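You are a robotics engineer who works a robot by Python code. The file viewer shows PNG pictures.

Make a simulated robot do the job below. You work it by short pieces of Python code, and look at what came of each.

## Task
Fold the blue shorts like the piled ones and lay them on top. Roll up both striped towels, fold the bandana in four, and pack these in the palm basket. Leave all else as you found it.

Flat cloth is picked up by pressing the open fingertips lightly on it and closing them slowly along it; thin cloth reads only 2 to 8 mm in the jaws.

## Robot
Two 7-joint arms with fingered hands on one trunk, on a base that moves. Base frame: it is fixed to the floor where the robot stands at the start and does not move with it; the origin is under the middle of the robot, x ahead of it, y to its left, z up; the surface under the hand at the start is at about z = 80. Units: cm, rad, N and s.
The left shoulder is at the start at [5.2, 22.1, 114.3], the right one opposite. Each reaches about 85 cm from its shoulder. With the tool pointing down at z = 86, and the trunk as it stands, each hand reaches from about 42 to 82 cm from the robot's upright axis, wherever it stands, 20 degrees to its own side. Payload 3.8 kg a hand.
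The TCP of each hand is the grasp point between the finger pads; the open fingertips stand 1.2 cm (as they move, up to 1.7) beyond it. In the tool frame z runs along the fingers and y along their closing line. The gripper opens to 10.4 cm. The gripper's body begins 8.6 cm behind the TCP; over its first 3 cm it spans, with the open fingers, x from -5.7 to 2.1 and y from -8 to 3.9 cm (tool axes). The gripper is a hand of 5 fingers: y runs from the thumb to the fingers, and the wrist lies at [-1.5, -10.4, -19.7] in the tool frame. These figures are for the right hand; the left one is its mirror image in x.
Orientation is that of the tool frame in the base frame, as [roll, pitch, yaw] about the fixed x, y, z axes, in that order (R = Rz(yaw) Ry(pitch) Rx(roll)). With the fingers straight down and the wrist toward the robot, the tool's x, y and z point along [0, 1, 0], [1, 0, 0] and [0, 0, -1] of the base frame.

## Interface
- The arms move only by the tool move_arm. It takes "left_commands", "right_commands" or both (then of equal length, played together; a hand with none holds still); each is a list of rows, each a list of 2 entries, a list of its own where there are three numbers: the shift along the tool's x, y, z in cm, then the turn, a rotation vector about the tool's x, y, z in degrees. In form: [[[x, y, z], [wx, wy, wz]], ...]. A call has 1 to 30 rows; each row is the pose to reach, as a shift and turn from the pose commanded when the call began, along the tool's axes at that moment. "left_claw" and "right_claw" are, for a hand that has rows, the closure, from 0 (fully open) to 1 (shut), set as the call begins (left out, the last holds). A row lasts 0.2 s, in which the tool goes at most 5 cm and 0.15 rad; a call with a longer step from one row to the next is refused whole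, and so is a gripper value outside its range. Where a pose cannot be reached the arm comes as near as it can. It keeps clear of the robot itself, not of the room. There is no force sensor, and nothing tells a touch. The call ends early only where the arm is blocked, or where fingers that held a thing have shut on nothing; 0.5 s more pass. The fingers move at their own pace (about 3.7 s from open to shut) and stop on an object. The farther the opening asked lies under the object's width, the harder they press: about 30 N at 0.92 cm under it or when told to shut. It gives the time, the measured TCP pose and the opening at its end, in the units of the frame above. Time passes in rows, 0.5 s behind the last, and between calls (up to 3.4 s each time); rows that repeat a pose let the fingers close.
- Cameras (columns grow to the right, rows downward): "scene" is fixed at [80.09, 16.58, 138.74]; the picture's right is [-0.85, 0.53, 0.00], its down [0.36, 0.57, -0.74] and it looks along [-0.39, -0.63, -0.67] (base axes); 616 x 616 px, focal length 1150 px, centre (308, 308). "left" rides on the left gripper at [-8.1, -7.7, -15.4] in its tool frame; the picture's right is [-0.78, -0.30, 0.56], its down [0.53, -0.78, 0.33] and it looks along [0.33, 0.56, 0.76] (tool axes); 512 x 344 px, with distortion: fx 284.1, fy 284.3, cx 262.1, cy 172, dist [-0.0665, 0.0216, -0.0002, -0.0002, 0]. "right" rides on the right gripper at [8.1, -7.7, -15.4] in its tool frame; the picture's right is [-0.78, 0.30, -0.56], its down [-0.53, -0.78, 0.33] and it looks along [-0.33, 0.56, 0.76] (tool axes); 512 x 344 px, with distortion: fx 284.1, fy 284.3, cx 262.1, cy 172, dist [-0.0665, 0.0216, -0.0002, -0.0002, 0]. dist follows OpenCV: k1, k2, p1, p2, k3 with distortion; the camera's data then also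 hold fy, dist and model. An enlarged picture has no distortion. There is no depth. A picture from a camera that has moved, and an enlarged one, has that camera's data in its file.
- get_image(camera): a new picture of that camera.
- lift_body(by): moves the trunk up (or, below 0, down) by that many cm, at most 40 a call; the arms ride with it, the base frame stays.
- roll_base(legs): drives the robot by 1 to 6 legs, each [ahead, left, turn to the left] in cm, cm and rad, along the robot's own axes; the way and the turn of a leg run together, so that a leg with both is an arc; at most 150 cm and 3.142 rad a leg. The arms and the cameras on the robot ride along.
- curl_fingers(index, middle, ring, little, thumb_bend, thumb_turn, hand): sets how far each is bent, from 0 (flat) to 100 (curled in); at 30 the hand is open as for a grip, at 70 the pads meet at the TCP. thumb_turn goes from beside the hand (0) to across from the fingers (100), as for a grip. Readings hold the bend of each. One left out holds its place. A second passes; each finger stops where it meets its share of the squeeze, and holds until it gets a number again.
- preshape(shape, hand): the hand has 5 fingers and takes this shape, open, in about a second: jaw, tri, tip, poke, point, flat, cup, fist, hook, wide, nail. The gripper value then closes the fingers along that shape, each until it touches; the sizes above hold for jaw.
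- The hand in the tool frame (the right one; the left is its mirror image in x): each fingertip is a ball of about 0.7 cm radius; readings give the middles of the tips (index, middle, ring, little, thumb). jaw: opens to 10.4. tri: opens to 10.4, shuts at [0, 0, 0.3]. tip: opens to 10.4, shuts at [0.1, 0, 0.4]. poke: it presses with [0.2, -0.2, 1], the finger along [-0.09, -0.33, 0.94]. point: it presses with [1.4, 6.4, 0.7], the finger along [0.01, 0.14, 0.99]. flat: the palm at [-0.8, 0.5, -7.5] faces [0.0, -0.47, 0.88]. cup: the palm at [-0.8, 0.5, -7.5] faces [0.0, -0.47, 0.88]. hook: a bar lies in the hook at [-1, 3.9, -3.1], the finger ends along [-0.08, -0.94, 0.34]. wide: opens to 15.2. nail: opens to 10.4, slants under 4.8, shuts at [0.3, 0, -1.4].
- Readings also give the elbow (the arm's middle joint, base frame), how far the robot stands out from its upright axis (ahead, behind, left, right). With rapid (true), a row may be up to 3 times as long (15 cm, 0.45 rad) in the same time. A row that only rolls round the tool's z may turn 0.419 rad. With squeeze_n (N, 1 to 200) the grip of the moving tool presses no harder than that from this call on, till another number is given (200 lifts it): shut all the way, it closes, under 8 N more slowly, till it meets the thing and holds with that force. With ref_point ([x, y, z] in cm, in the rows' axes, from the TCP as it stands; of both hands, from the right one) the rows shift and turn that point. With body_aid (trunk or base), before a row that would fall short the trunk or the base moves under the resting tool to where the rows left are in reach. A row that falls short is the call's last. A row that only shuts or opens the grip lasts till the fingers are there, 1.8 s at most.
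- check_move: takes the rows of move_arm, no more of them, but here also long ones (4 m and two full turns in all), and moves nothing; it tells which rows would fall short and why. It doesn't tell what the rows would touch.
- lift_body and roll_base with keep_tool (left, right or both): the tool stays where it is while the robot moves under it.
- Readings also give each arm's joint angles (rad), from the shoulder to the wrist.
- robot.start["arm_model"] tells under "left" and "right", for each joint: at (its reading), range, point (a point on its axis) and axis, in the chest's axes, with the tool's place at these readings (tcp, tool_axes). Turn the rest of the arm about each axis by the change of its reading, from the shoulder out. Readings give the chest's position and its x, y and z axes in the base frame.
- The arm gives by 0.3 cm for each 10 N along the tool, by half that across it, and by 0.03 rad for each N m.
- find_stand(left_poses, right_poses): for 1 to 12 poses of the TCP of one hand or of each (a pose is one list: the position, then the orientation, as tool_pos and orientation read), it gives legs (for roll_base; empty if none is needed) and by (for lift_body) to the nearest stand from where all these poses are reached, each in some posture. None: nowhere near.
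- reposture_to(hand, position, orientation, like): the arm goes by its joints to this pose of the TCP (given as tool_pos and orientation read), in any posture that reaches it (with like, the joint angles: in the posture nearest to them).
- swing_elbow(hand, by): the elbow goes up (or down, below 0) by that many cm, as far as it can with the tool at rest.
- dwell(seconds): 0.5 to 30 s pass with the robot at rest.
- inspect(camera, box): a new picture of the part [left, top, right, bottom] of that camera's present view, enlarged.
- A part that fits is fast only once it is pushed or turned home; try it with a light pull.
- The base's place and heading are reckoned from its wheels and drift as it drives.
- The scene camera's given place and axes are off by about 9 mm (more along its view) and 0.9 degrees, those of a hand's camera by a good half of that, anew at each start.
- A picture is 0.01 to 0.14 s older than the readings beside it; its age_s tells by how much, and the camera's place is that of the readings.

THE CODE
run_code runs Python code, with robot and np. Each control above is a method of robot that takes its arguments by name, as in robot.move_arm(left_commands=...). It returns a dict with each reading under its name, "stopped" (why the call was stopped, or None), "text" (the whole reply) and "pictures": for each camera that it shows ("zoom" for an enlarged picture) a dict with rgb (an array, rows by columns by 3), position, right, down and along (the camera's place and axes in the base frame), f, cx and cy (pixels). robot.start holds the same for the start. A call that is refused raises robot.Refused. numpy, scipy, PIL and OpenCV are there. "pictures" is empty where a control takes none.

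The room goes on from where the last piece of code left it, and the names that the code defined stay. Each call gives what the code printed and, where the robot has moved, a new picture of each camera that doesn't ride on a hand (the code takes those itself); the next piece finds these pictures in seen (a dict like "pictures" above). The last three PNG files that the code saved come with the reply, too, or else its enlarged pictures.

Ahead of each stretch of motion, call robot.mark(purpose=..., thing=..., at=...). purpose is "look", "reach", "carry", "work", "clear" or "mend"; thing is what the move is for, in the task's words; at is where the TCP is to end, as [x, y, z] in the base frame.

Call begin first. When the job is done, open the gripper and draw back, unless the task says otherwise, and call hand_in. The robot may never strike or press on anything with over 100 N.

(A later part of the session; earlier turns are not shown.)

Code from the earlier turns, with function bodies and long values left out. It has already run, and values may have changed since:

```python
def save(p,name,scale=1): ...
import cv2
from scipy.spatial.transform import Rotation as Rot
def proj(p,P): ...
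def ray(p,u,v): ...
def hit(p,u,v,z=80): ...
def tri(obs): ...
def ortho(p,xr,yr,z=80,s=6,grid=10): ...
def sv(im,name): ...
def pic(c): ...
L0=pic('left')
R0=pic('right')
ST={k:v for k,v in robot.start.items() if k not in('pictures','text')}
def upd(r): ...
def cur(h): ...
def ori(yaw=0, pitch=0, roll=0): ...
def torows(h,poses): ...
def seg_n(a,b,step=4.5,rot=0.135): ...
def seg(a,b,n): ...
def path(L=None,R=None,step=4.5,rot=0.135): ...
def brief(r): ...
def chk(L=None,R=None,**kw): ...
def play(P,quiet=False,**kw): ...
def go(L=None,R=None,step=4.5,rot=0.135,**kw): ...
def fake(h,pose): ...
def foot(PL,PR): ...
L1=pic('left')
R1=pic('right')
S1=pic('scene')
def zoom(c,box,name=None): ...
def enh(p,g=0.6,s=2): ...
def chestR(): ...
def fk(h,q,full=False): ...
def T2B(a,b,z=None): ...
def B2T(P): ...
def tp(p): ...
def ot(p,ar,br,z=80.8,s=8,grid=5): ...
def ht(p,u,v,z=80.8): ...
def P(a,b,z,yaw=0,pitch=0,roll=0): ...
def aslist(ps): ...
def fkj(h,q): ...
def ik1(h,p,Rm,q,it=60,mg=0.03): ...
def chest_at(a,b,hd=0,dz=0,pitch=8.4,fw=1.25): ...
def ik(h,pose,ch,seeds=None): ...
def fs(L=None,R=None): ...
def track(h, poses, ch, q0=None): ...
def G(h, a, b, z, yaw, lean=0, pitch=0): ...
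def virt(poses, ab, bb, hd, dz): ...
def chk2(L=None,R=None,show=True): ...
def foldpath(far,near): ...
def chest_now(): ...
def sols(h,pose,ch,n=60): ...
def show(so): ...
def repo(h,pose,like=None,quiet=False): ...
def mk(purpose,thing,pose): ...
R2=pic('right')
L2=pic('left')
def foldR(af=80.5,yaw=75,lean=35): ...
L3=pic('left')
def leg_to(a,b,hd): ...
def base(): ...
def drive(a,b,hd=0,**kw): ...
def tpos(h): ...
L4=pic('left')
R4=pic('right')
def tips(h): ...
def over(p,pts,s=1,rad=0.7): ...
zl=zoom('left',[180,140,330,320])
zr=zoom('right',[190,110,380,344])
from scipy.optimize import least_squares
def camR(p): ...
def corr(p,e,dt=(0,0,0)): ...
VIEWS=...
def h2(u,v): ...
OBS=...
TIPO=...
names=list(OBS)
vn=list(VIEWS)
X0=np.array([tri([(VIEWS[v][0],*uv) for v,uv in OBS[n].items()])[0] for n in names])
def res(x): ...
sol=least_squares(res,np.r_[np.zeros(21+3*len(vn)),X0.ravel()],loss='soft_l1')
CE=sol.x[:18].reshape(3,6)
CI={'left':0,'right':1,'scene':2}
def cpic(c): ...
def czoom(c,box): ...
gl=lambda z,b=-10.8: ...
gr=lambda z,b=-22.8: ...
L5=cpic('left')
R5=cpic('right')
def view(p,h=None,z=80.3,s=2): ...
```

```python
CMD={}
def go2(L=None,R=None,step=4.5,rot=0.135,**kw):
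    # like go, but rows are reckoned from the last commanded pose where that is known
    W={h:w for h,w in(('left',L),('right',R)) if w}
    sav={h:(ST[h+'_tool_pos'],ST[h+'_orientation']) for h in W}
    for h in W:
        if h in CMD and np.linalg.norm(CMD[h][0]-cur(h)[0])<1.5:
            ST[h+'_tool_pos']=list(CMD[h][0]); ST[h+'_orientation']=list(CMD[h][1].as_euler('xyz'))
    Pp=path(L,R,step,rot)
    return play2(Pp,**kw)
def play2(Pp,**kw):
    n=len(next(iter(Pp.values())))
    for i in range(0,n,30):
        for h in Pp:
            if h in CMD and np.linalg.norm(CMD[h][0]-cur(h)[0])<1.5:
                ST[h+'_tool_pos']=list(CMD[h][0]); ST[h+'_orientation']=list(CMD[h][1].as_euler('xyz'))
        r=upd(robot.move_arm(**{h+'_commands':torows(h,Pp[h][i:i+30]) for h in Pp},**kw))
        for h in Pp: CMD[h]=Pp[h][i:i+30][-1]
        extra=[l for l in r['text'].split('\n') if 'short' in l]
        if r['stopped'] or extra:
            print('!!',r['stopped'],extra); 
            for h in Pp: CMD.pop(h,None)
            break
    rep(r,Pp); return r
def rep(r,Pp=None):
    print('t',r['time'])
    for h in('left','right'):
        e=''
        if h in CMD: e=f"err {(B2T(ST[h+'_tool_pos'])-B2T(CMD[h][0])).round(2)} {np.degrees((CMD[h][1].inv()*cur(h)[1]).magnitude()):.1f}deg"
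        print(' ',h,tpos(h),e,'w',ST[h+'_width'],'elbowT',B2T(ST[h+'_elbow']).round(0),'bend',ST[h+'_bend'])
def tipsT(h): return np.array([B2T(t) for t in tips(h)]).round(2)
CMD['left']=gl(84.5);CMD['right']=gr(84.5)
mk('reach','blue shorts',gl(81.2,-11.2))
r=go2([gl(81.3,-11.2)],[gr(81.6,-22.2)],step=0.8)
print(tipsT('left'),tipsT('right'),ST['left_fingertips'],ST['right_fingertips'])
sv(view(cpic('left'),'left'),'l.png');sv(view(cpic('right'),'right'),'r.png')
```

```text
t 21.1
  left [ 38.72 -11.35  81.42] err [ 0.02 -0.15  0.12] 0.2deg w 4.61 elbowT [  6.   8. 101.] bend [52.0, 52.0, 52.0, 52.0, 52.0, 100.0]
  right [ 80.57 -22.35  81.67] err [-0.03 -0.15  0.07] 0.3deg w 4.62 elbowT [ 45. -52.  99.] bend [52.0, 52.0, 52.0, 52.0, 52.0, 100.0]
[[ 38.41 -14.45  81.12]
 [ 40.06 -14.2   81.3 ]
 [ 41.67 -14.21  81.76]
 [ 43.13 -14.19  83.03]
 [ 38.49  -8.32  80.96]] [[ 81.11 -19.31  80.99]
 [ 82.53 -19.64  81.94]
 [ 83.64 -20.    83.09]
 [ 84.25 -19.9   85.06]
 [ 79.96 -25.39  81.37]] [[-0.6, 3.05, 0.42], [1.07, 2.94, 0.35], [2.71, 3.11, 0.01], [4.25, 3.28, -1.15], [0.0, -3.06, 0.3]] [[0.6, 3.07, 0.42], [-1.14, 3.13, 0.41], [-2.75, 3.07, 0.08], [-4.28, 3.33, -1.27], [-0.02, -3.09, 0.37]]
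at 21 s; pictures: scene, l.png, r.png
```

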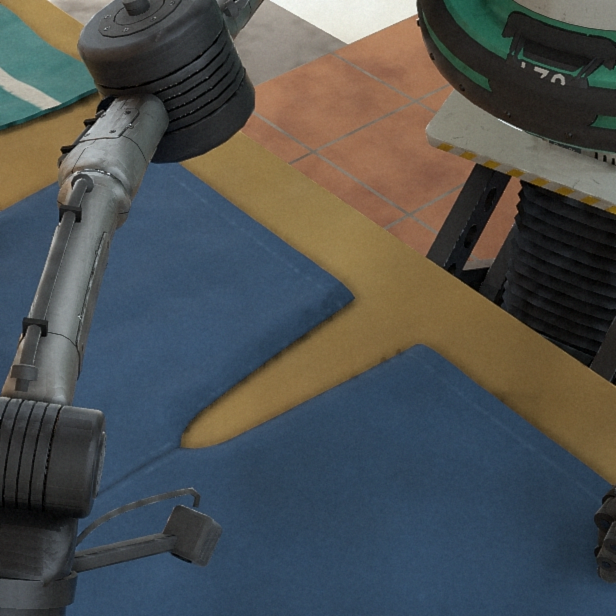

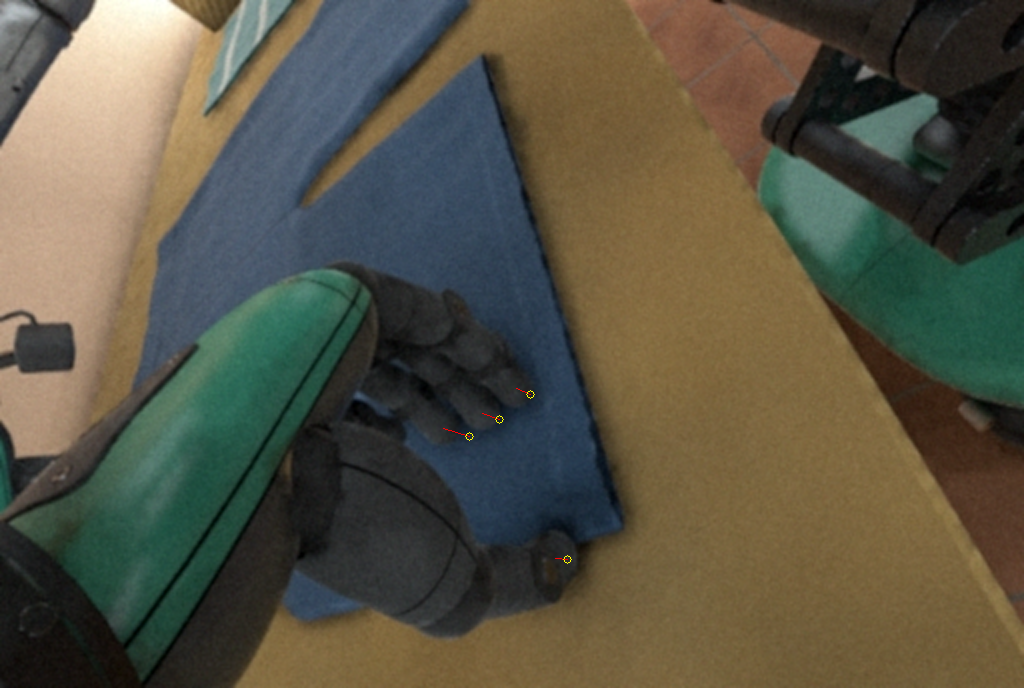

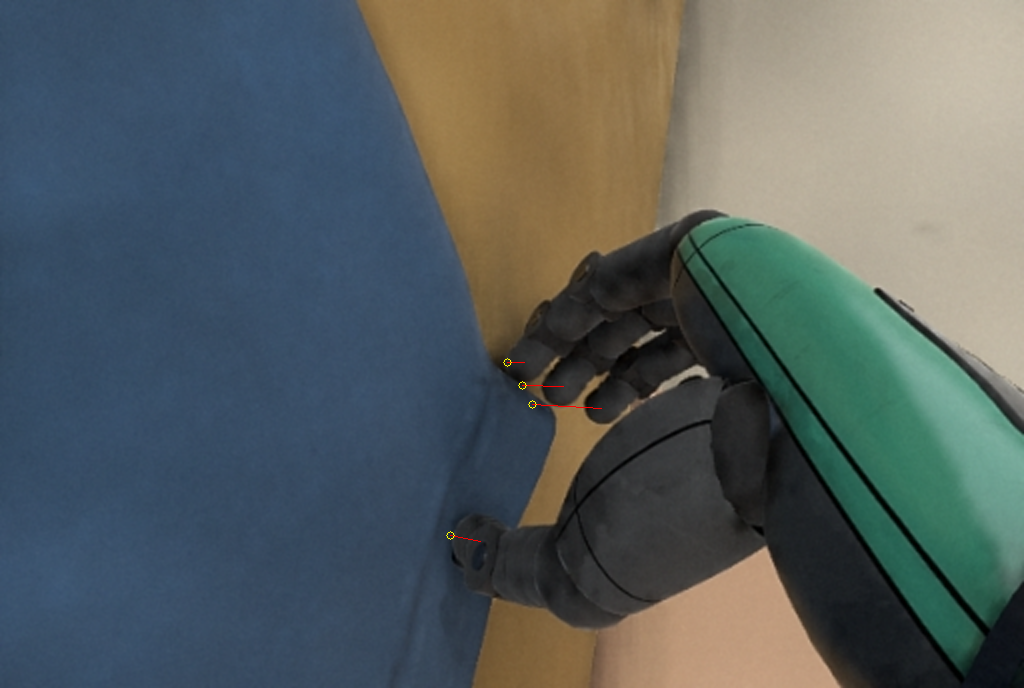

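```python
r=go2([gl(80.9,-11.2)],[gr(81.15,-22.2)],step=0.8)
print(tipsT('left'),tipsT('right'),ST['left_fingertips'],ST['right_fingertips'])
```

```text
t 21.6
  left [ 38.74 -11.36  81.38] err [ 0.04 -0.16  0.48] 0.3deg w 4.64 elbowT [  6.   8. 101.] bend [52.0, 52.0, 52.0, 52.0, 51.0, 100.0]
  right [ 80.51 -22.35  81.57] err [-0.09 -0.15  0.42] 0.4deg w 4.64 elbowT [ 45. -52.  99.] bend [52.0, 52.0, 52.0, 52.0, 52.0, 100.0]
[[ 38.44 -14.47  81.06]
 [ 40.08 -14.21  81.25]
 [ 41.7  -14.22  81.71]
 [ 43.16 -14.2   82.98]
 [ 38.5   -8.33  80.94]] [[ 81.14 -19.39  81.01]
 [ 82.47 -19.64  81.86]
 [ 83.59 -20.01  83.01]
 [ 84.19 -19.92  84.98]
 [ 79.81 -25.4   81.35]] [[-0.6, 3.05, 0.42], [1.07, 2.94, 0.35], [2.71, 3.11, 0.01], [4.25, 3.28, -1.15], [0.0, -3.06, 0.3]] [[0.46, 3.02, 0.39], [-1.14, 3.13, 0.41], [-2.75, 3.07, 0.08], [-4.28, 3.33, -1.27], [0.01, -3.13, 0.24]]
at 22 s; pictures: scene
```

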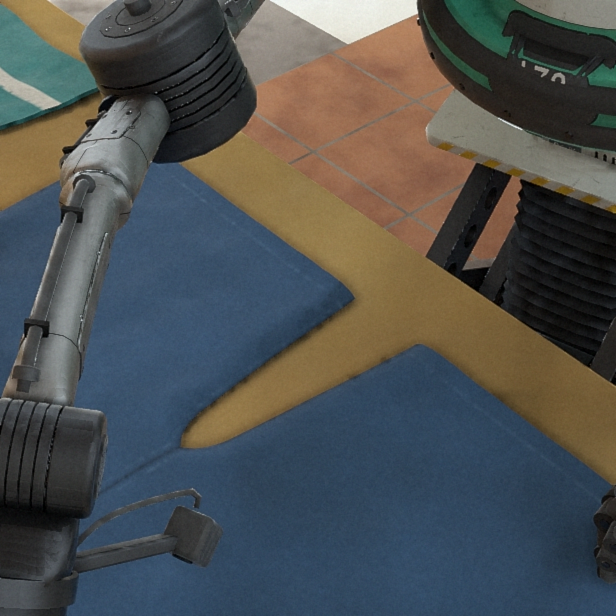

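```python
def closing(pose,shift,n=8,hold=3,dz=0):
    p,R=pose; y=R.apply([0,1,0]); y[2]=0; y/=np.linalg.norm(y)
    return [(p+y*shift*min(1,(i+1)/n)+np.array([0,0,dz*min(1,(i+1)/n)]),R) for i in range(n+hold)]
mk('work','blue shorts',gl(81.2,-13))
r=play2({'left':closing(gl(81.15,-11.2),1.7),'right':closing(gr(81.4,-22.2),-1.7)},left_claw=1.0,right_claw=1.0)
print(tipsT('left'),tipsT('right'))
def shots(tag=''):
    global LL,RR
    LL=cpic('left');RR=cpic('right');sv(view(LL),'l.png');sv(view(RR),'r.png')
shots()
```

```text
t 24.3
  left [ 38.96 -13.    81.48] err [ 0.11 -0.11  0.33] 0.2deg w 0.0 elbowT [  6.   8. 100.] bend [70.0, 71.0, 72.0, 72.0, 69.0, 100.0]
  right [ 80.03 -23.81  81.74] err [-0.13  0.03  0.34] 0.4deg w 0.0 elbowT [ 46. -56.  99.] bend [68.0, 69.0, 72.0, 72.0, 70.0, 100.0]
[[ 38.43 -13.37  80.99]
 [ 40.01 -13.15  81.01]
 [ 41.65 -12.66  81.59]
 [ 43.12 -12.8   83.03]
 [ 39.02 -11.84  80.99]] [[ 80.16 -23.14  81.11]
 [ 81.55 -23.7   81.99]
 [ 82.32 -24.45  83.19]
 [ 82.91 -24.42  85.16]
 [ 80.14 -24.75  81.51]]
at 25 s; pictures: scene, l.png, r.png
```

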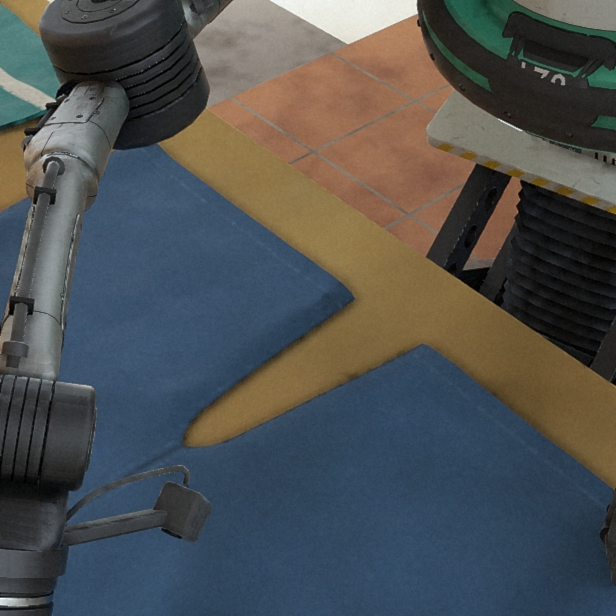

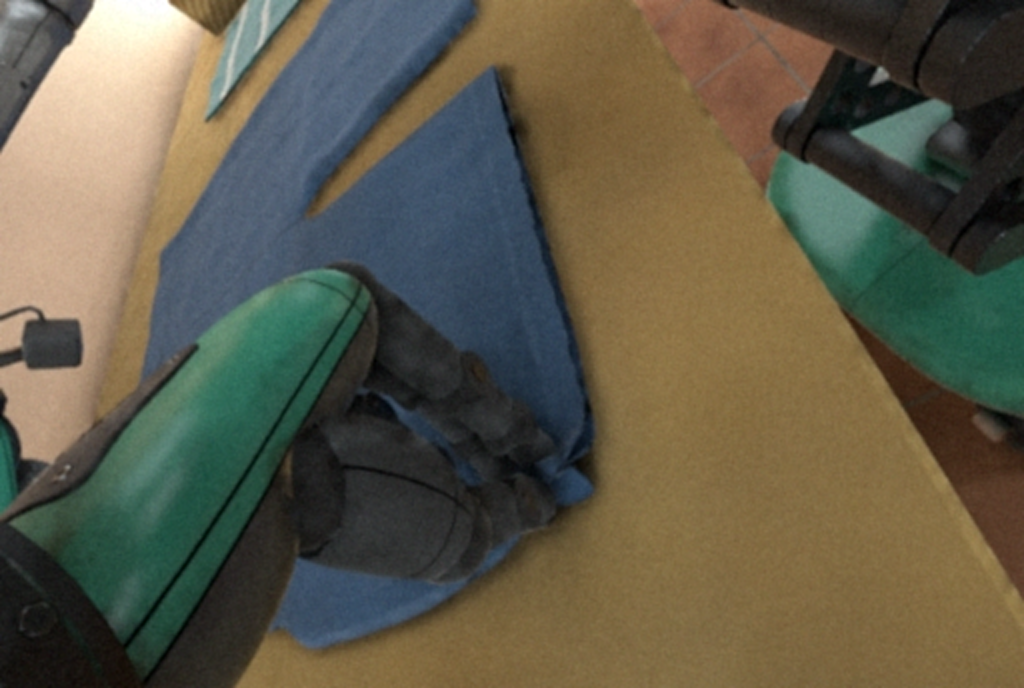

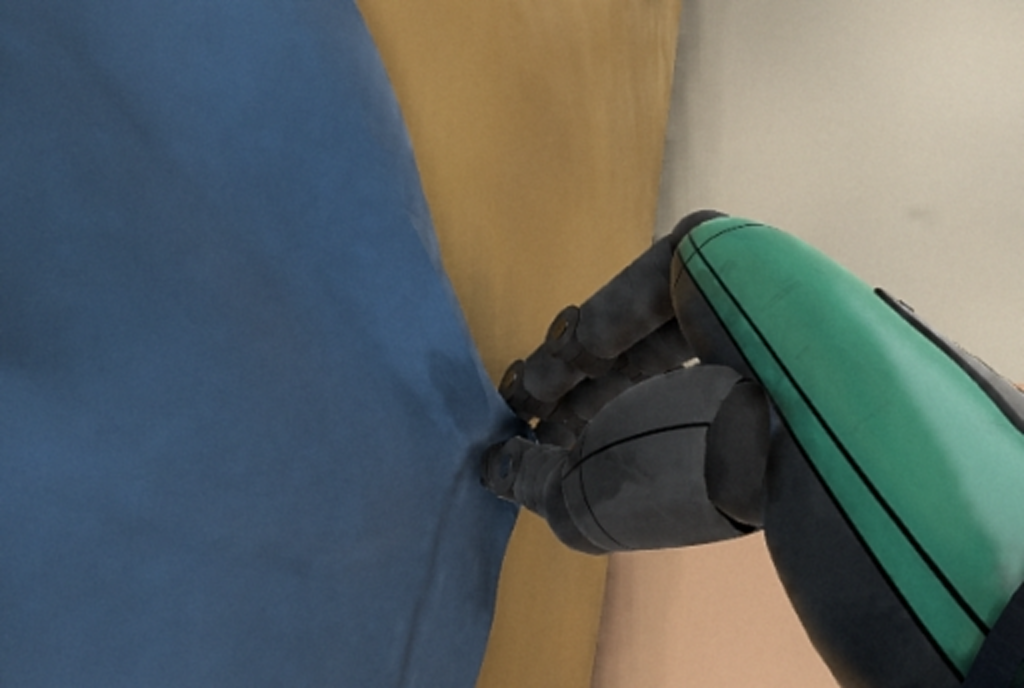

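```python
mk('work','blue shorts',G('left',38.7,-66,83,-80))
r=go2([G('left',38.8,-13.5,85,-85,4,3),G('left',38.8,-16.5,93,-85,4,0)],[G('right',80.2,-24.2,84,75,33,0),G('right',80.2,-26,89,75,33,3)],step=2.0)
shots()
```

```text
t 26.4
  left [ 38.85 -16.66  93.01] err [ 0.05 -0.16  0.01] 0.2deg w 0.0 elbowT [ 10.   8. 102.] bend [70.0, 71.0, 72.0, 72.0, 69.0, 100.0]
  right [ 80.23 -26.16  89.07] err [ 0.03 -0.16  0.07] 0.3deg w 0.0 elbowT [ 47. -59. 101.] bend [64.0, 71.0, 72.0, 72.0, 70.0, 100.0]
at 27 s; pictures: scene, l.png, r.png
```

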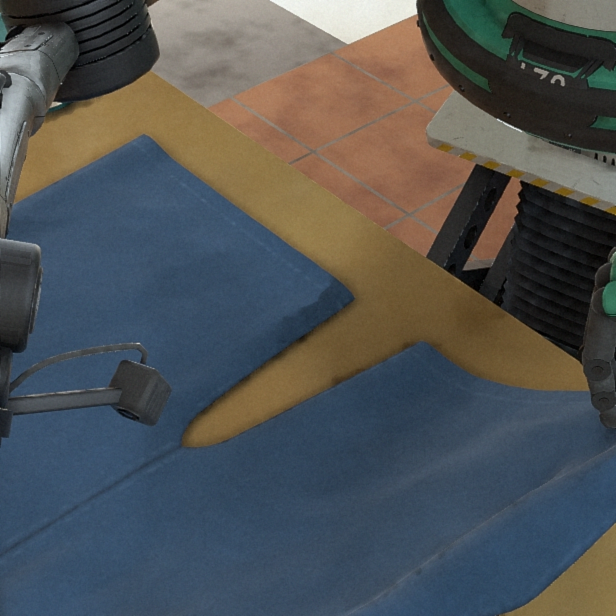

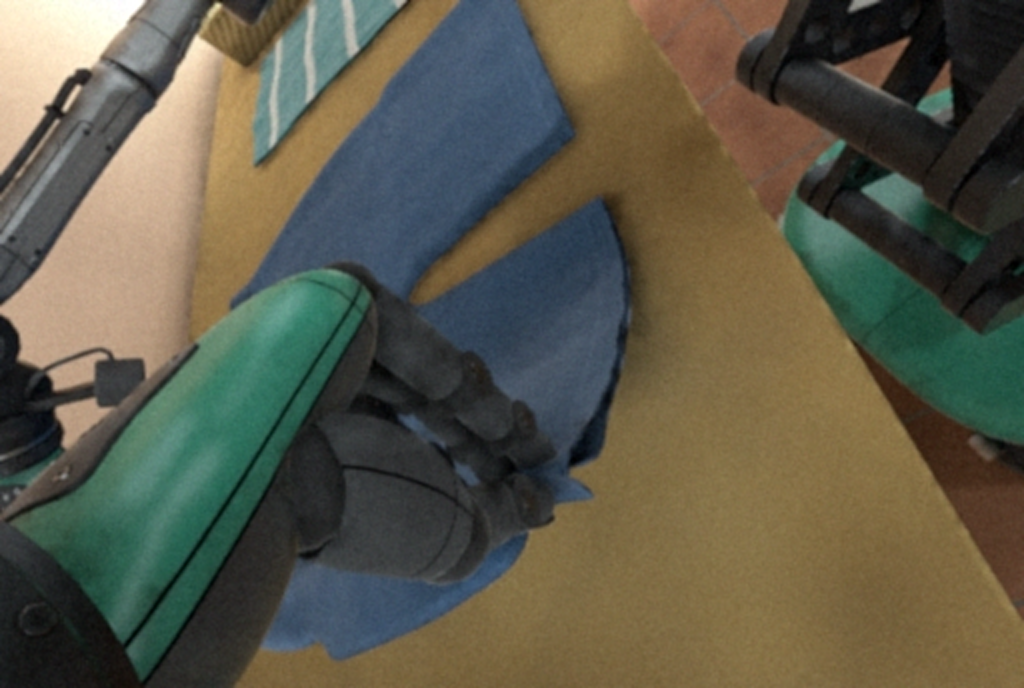

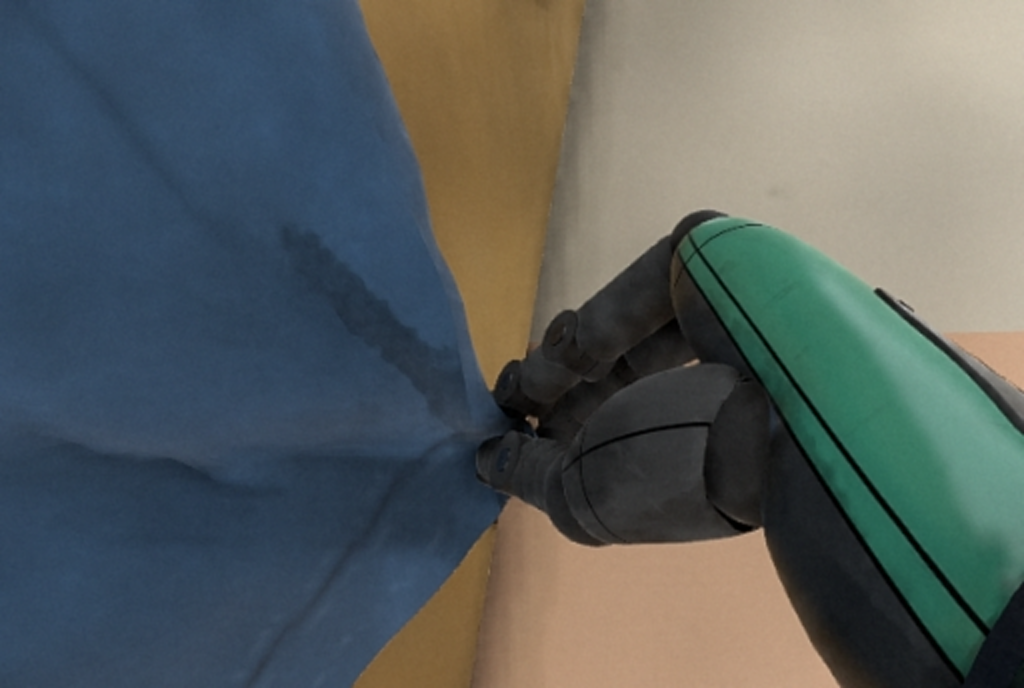

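```python
Ls=[G('left',38.0,-24,100,-85,4,-2),G('left',37.6,-33,103.5,-85,4,-4),G('left',37.5,-43,103.5,-85,4,-6),G('left',37.5,-51,100.5,-85,4,-8)]
Rs=[G('right',80.5,-30,93,76,33,7),G('right',80.6,-35.5,95.5,78,33,12),G('right',80.6,-41.5,95.5,80,33,18),G('right',80.6,-46.5,93.5,82,33,23)]
Le=[G('left',37.7,-59,94,-85,4,-12),G('left',38.2,-65,86,-85,4,-15),G('left',38.3,-66,83,-85,4,-15)]
Re=[G('right',80.6,-51.5,90,84,33,28),G('right',80.6,-55,85.5,85,33,33),G('right',80.6,-56,83.5,85,33,35)]
t=chk2(Ls+Le,Rs+Re)
if t.startswith('every'):
    r=go2(Ls,Rs,step=3.2); shots()
```

```text
every row is in reach
t 30.6
  left [ 37.61 -51.16 100.45] err [ 0.11 -0.16 -0.05] 0.2deg w 0.0 elbowT [ 33. -12. 112.] bend [70.0, 71.0, 72.0, 72.0, 69.0, 100.0]
  right [ 80.63 -46.73  93.53] err [ 0.03 -0.23  0.03] 0.4deg w 0.0 elbowT [ 42. -80.  97.] bend [64.0, 72.0, 72.0, 72.0, 70.0, 100.0]
at 31 s; pictures: scene, l.png, r.png
```

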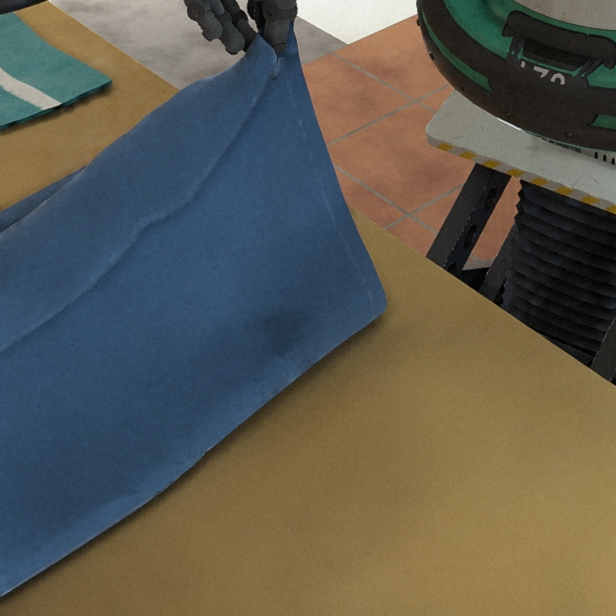

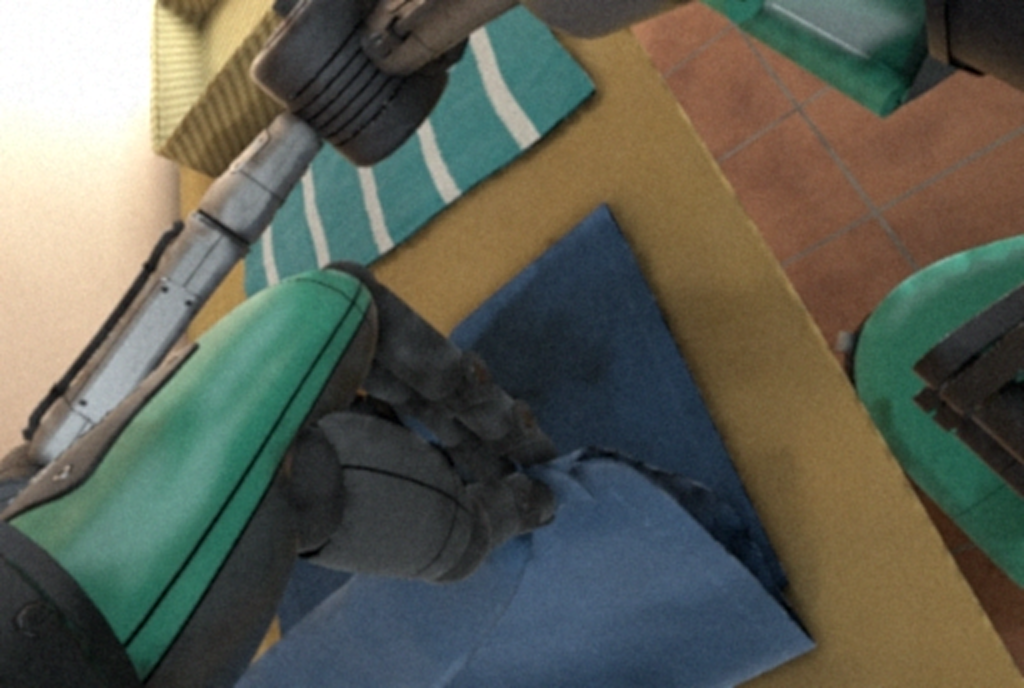

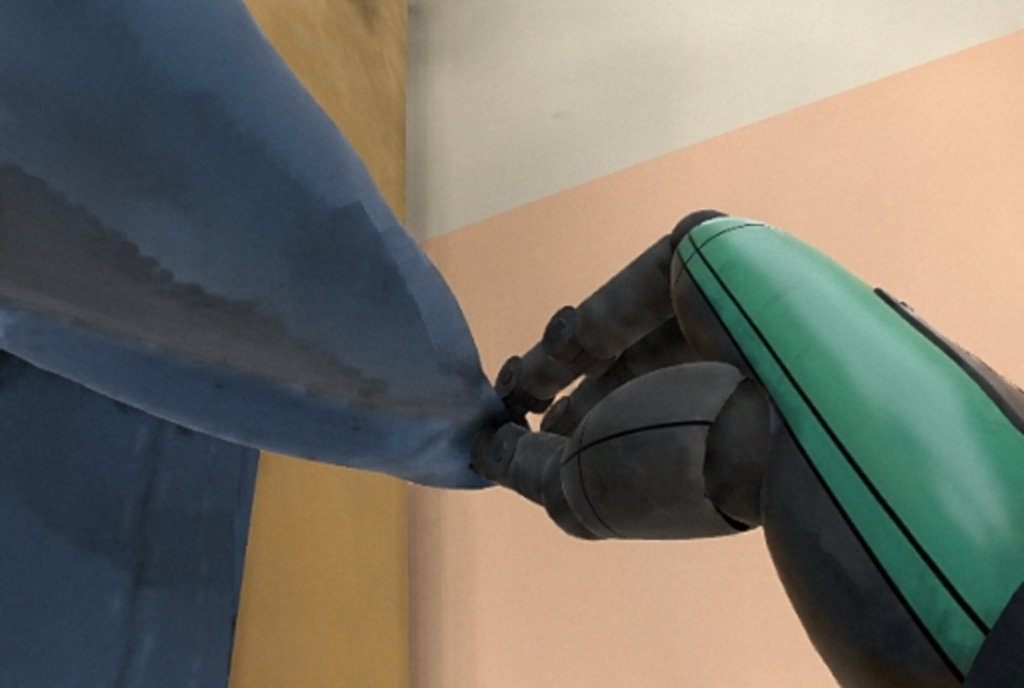

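```python
Le=[G('left',37.3,-59,94.5,-85,4,-12),G('left',37.6,-65,87.5,-85,4,-16),G('left',38.2,-66.5,83.5,-85,4,-18)]
Re=[G('right',80.9,-51.5,90.5,84,33,28),G('right',80.9,-55,86.5,85,33,33),G('right',80.7,-56.2,84,85,33,35)]
t=chk2(Le,Re)
if t.startswith('every'):
    r=go2(Le,Re,step=3.5); shots()
```

```text
left hand would fall short: row 3 (row 3: joint 2 at its end (1 is at the shoulder); short by 1.3 cm and 0.017 rad; no clear posture reaches the last pose from here; it does with the base -7.1 cm ahead and -7.1 to the left; it does with the tool turned by [-0.14, -0.209, -0.07] rad about the base axes; with body_aid the robot looks for a place from which the rows are in reach)
at 31 s; pictures: scene
```

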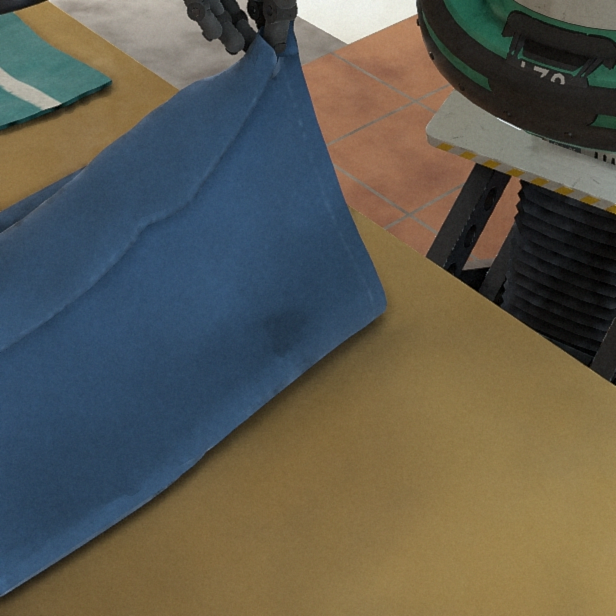

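```python
for yw,pt in[(-92,-16),(-90,-13),(-88,-10)]:
    Le=[G('left',37.3,-59,94.5,-87,4,-11),G('left',37.6,-65,87.5,yw,4,pt),G('left',38.2,-66.5,83.5,yw,4,pt)]
    t=chk2(Le+[G('left',38.2,-68,82,yw,4,pt)],Re+Re[-1:])
    if t.startswith('every'):
        r=go2(Le,Re,step=3.5); shots(); break
```

```text
left hand would fall short: row 4 (row 4: joint 2 at its end (1 is at the shoulder); short by 2.2 cm and 0.0 rad; no clear posture reaches the last pose from here; it does with the base -7.1 cm ahead and -7.1 to the left; it does with the tool turned by [-0.157, -0.192, -0.07] rad about the base axes; with body_aid the robot looks for a place from which the rows are in reach)
left hand would fall short: row 4 (row 4: joint 2 at its end (1 is at the shoulder); short by 0.6 cm and 0.0 rad; the last pose is in reach with the trunk moved by 10.0 cm; with body_aid the robot looks for a place from which the rows are in reach)
every row is in reach
t 33.2
  left [ 38.23 -66.61  83.47] err [ 0.03 -0.11 -0.03] 0.2deg w 0.0 elbowT [ 35. -27. 107.] bend [70.0, 71.0, 72.0, 72.0, 69.0, 100.0]
  right [ 80.72 -56.38  83.99] err [ 0.02 -0.18 -0.01] 0.2deg w 0.0 elbowT [ 38. -83.  91.] bend [63.0, 72.0, 72.0, 72.0, 70.0, 100.0]
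at 33 s; pictures: scene, l.png, r.png
```

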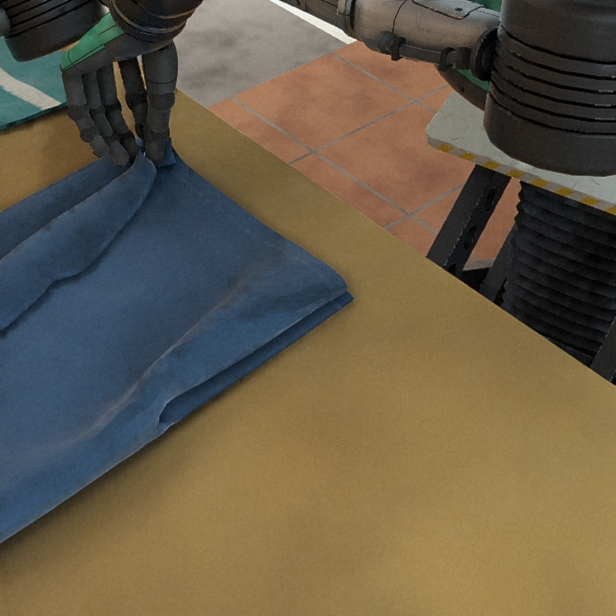

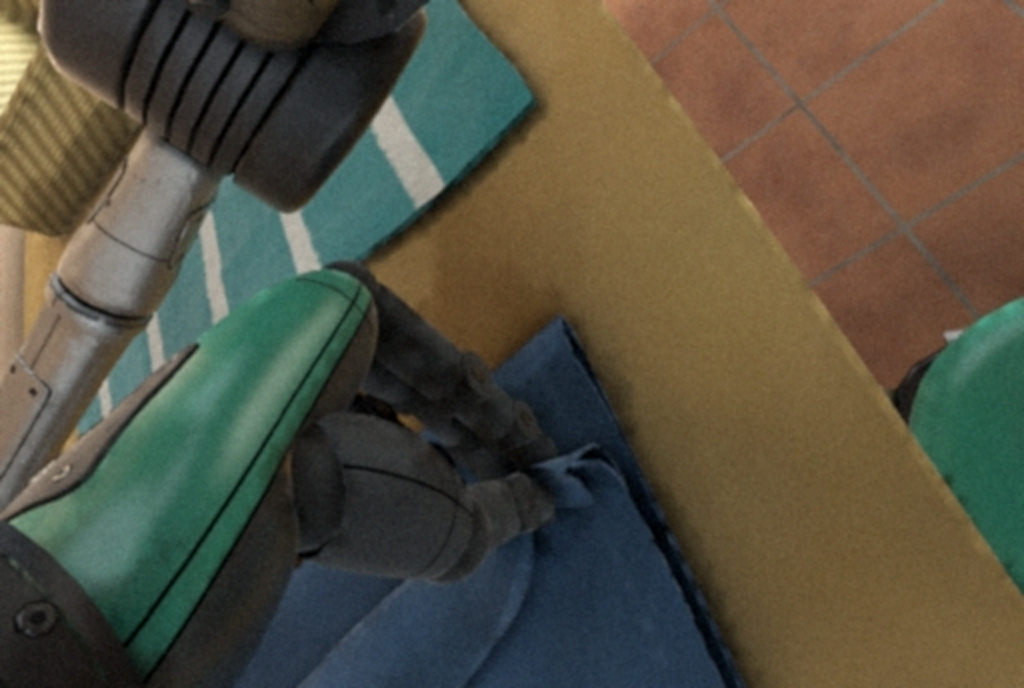

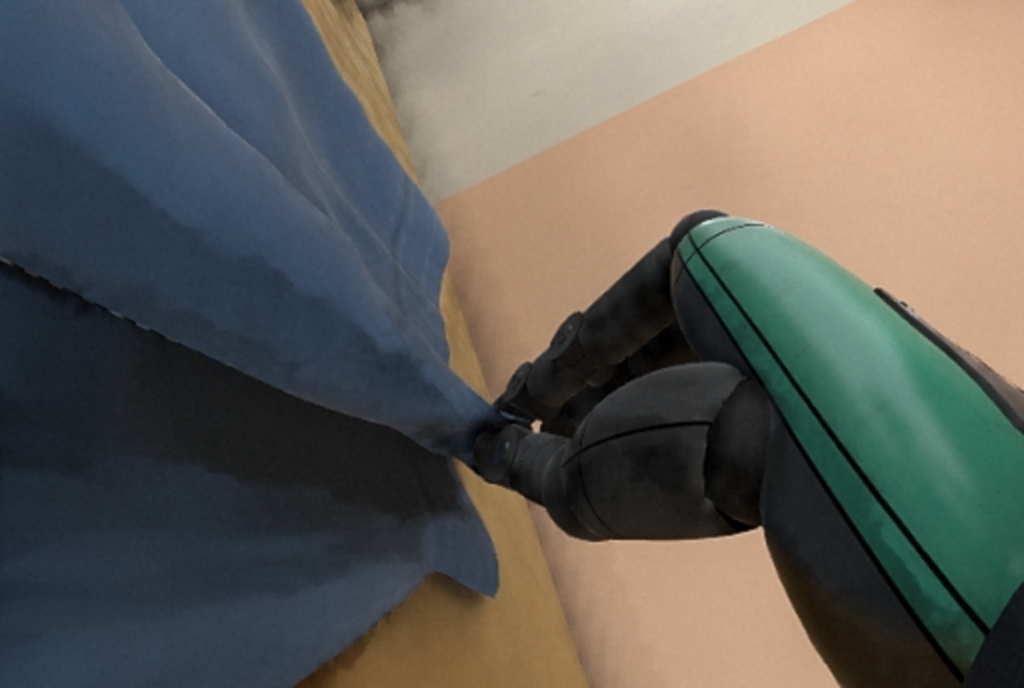

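```python
L1_=[G('left',38.3,-67.0,82.7,-88,4,-7)];R1_=[G('right',80.7,-57.2,83.3,85,33,31)]
L2_=[G('left',38.3,-68.5,82.7,-88,4,-3),G('left',38.3,-71.5,82.9,-88,4,3),G('left',38.3,-71,88,-85,4,5),G('left',40,-62,98,-75,4,5)]
R2_=[G('right',80.7,-58.7,83.3,85,33,29),G('right',80.7,-61.5,83.6,85,33,25),G('right',80,-63,88,82,32,20),G('right',72,-67,98,70,25,10)]
t=chk2(L1_+L2_,R1_+R2_)
if t.startswith('every'):
    r=go2(L1_,R1_,step=1.0)
    mk('clear','blue shorts',R2_[-1])
    r=go2(L2_,R2_,step=[0.4,0.7,2.5,4],left_claw=0.7,right_claw=0.7); shots()
```

```text
every row is in reach
t 34.9
  left [ 38.31 -67.18  82.66] err [ 0.01 -0.18 -0.04] 0.2deg w 0.0 elbowT [ 36. -26. 105.] bend [70.0, 71.0, 72.0, 72.0, 69.0, 100.0]
  right [ 80.72 -57.22  83.27] err [ 0.02 -0.02 -0.03] 0.2deg w 0.0 elbowT [ 38. -83.  92.] bend [63.0, 72.0, 72.0, 72.0, 70.0, 100.0]
t 39.4
  left [ 39.94 -62.06  97.95] err [-0.06 -0.06 -0.05] 0.2deg w 3.09 elbowT [ 33. -18. 116.] bend [58.0, 58.0, 58.0, 58.0, 59.0, 100.0]
  right [ 71.96 -67.06  98.06] err [-0.04 -0.06  0.06] 0.1deg w 3.26 elbowT [ 33. -90. 102.] bend [58.0, 58.0, 58.0, 58.0, 57.0, 100.0]
at 39 s; pictures: scene, l.png, r.png
```

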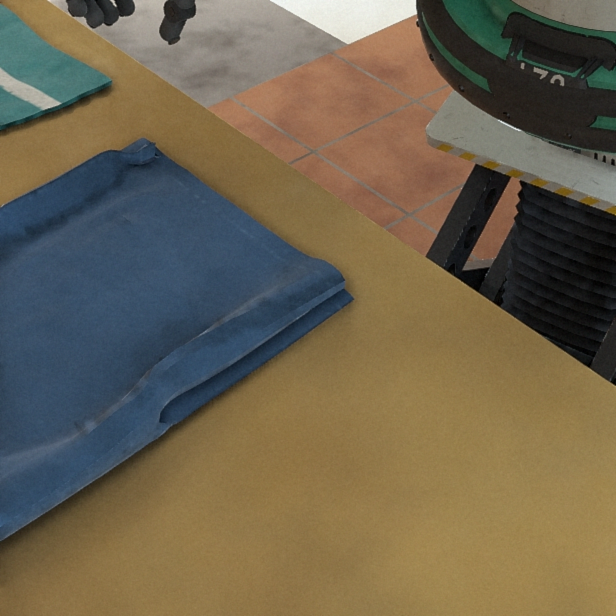

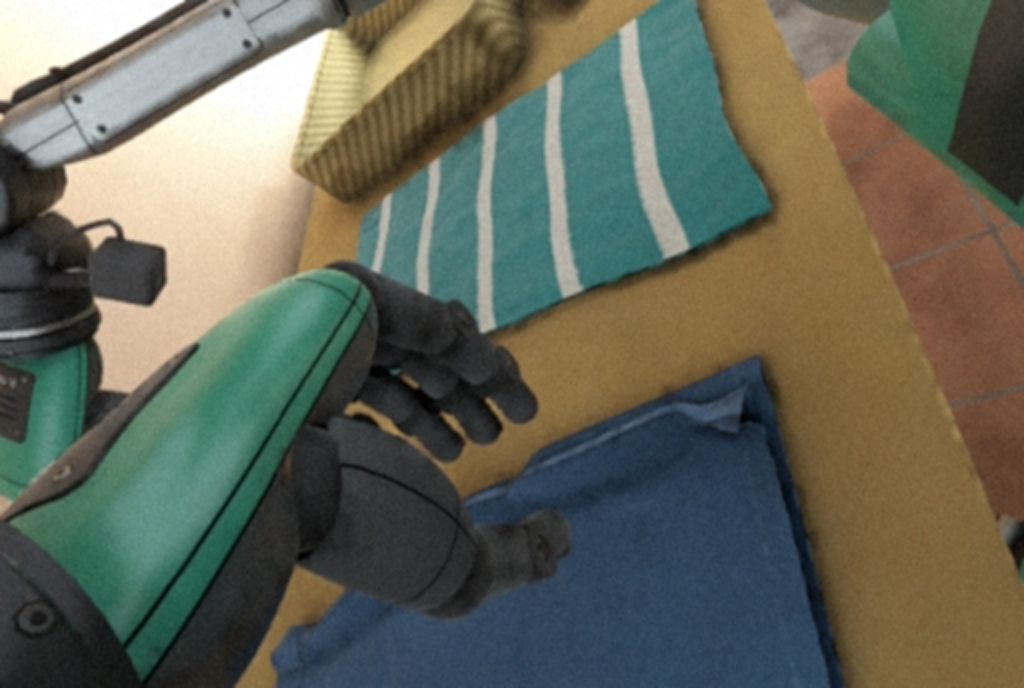

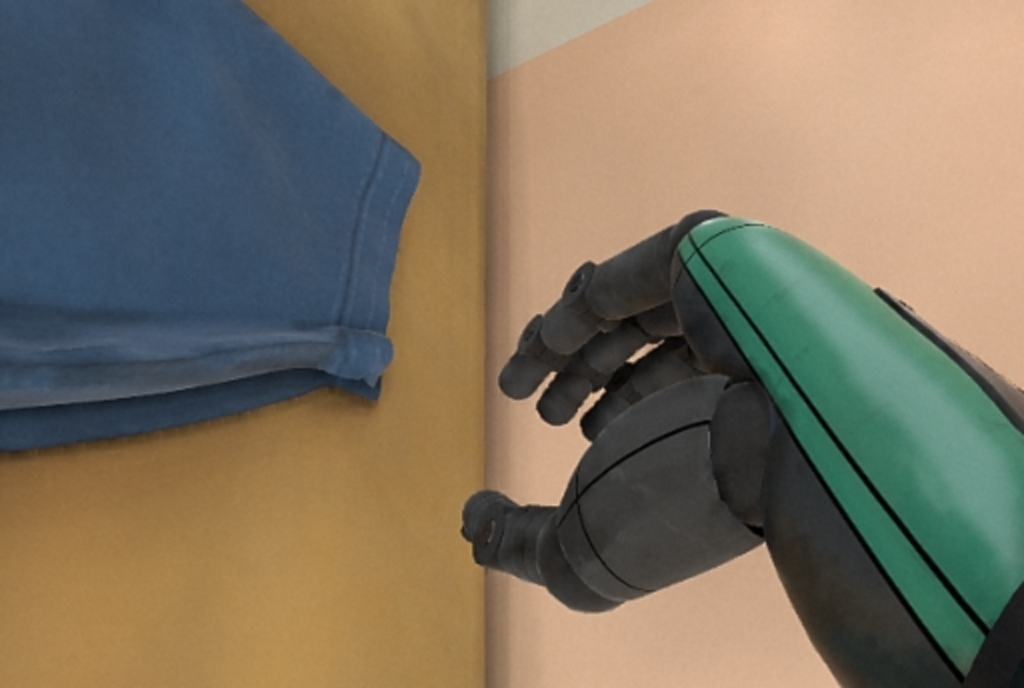

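```python
SS=cpic('scene')
sv(np.hstack([ot(LL,(28,90),(-80,-30),81.5,10,5),ot(RR,(28,90),(-80,-30),81.5,10,5),ot(SS,(28,90),(-80,-30),81.5,10,5)]),'o.png')
a=czoom('right',[90,140,220,230]);b=czoom('left',[300,160,420,250]);sv(np.vstack([enh(a),enh(b)]),'z1.png')
```

```text
at 39 s; pictures: o.png, z1.png
```

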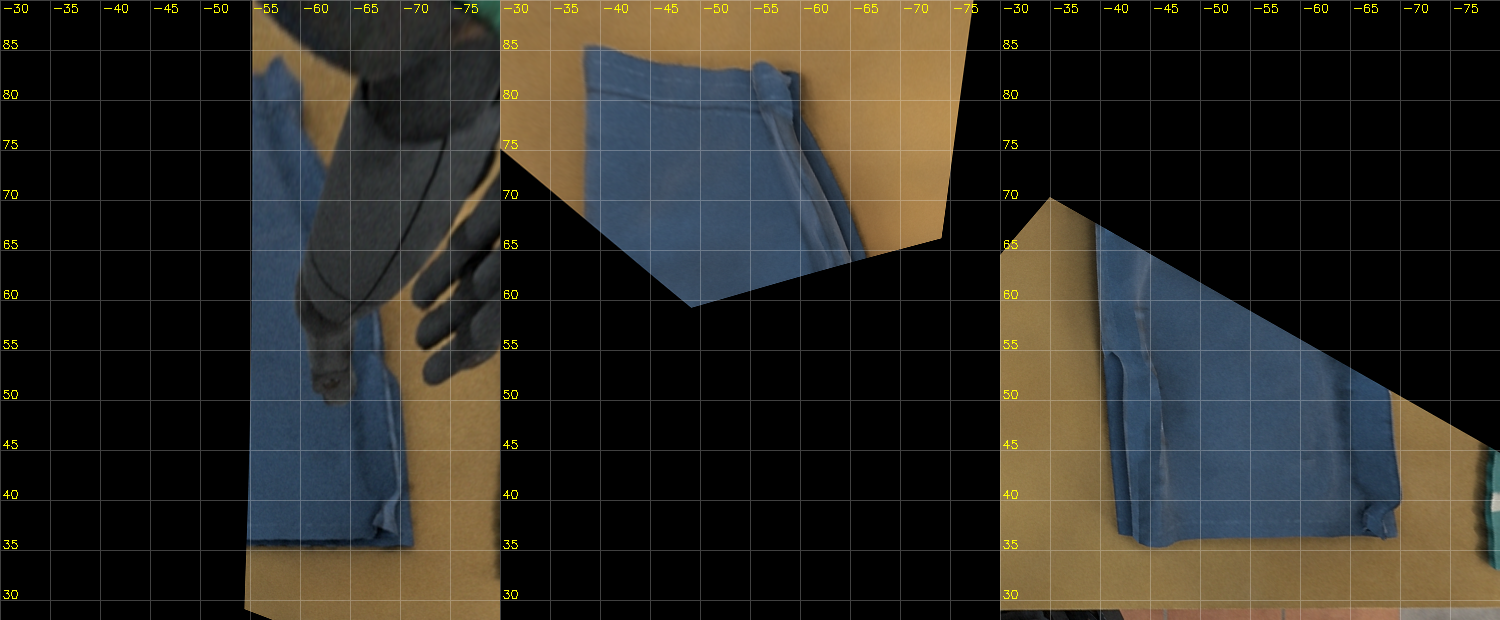

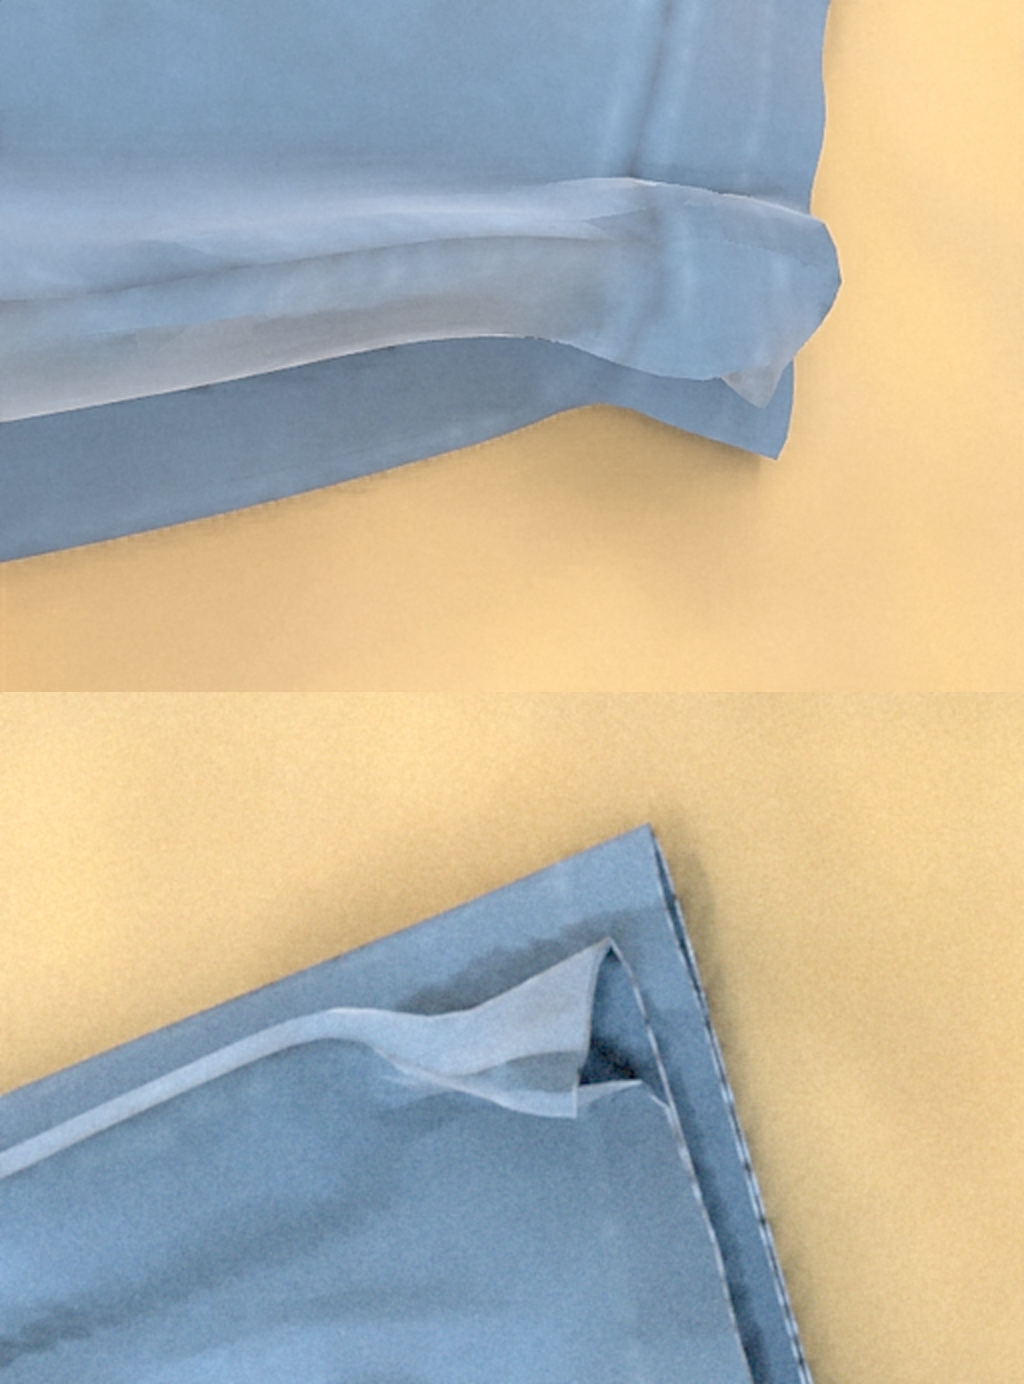

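```python
L1c=corr(L1,CE[0]); L0c=corr(L0,CE[0]); L2c=corr(L2,CE[0])
def hitb(p,u,v,b):
    q=tp(p); d=ray(q,u,v); o=q['position']; return (o+d*(b-o[1])/d[1]).round(1)
def hita(p,u,v,a):
    q=tp(p); d=ray(q,u,v); o=q['position']; return (o+d*(a-o[0])/d[0]).round(1)
for uv in[(278,283),(272,294),(255,330)]: print('floor line',ht(L1c,*uv,0))
for bw in(50,55,60):
    print(bw,[hitb(L1c,u,v,bw) for u,v in[(155,2),(120,80),(78,182)]])
print('corner with far wall',hita(L1c,292,2,96),hita(L0c,2,228,96),hita(L0c,20,232,96))
sv(enh(L1c,0.7,2),'l.png'); sv(enh(L0c,0.8,2),'r.png')
```

```text
floor line [-1.9 53.9  0. ]
floor line [-8.8 54.5  0. ]
floor line [-30.6  54.9   0. ]
50 [array([ 69.2,  50. , 115.6]), array([ 53.4,  50. , 115.6]), array([ 33. ,  50. , 115.3])]
55 [array([ 71.1,  55. , 113.3]), array([ 53.8,  55. , 113.3]), array([ 31.6,  55. , 113. ])]
60 [array([ 73.1,  60. , 111. ]), array([ 54.3,  60. , 111. ]), array([ 30.2,  60. , 110.6])]
corner with far wall [96.  49.7 81.8] [96.  48.2 99. ] [96.  48.6 95.3]
at 39 s; pictures: l.png, r.png
```

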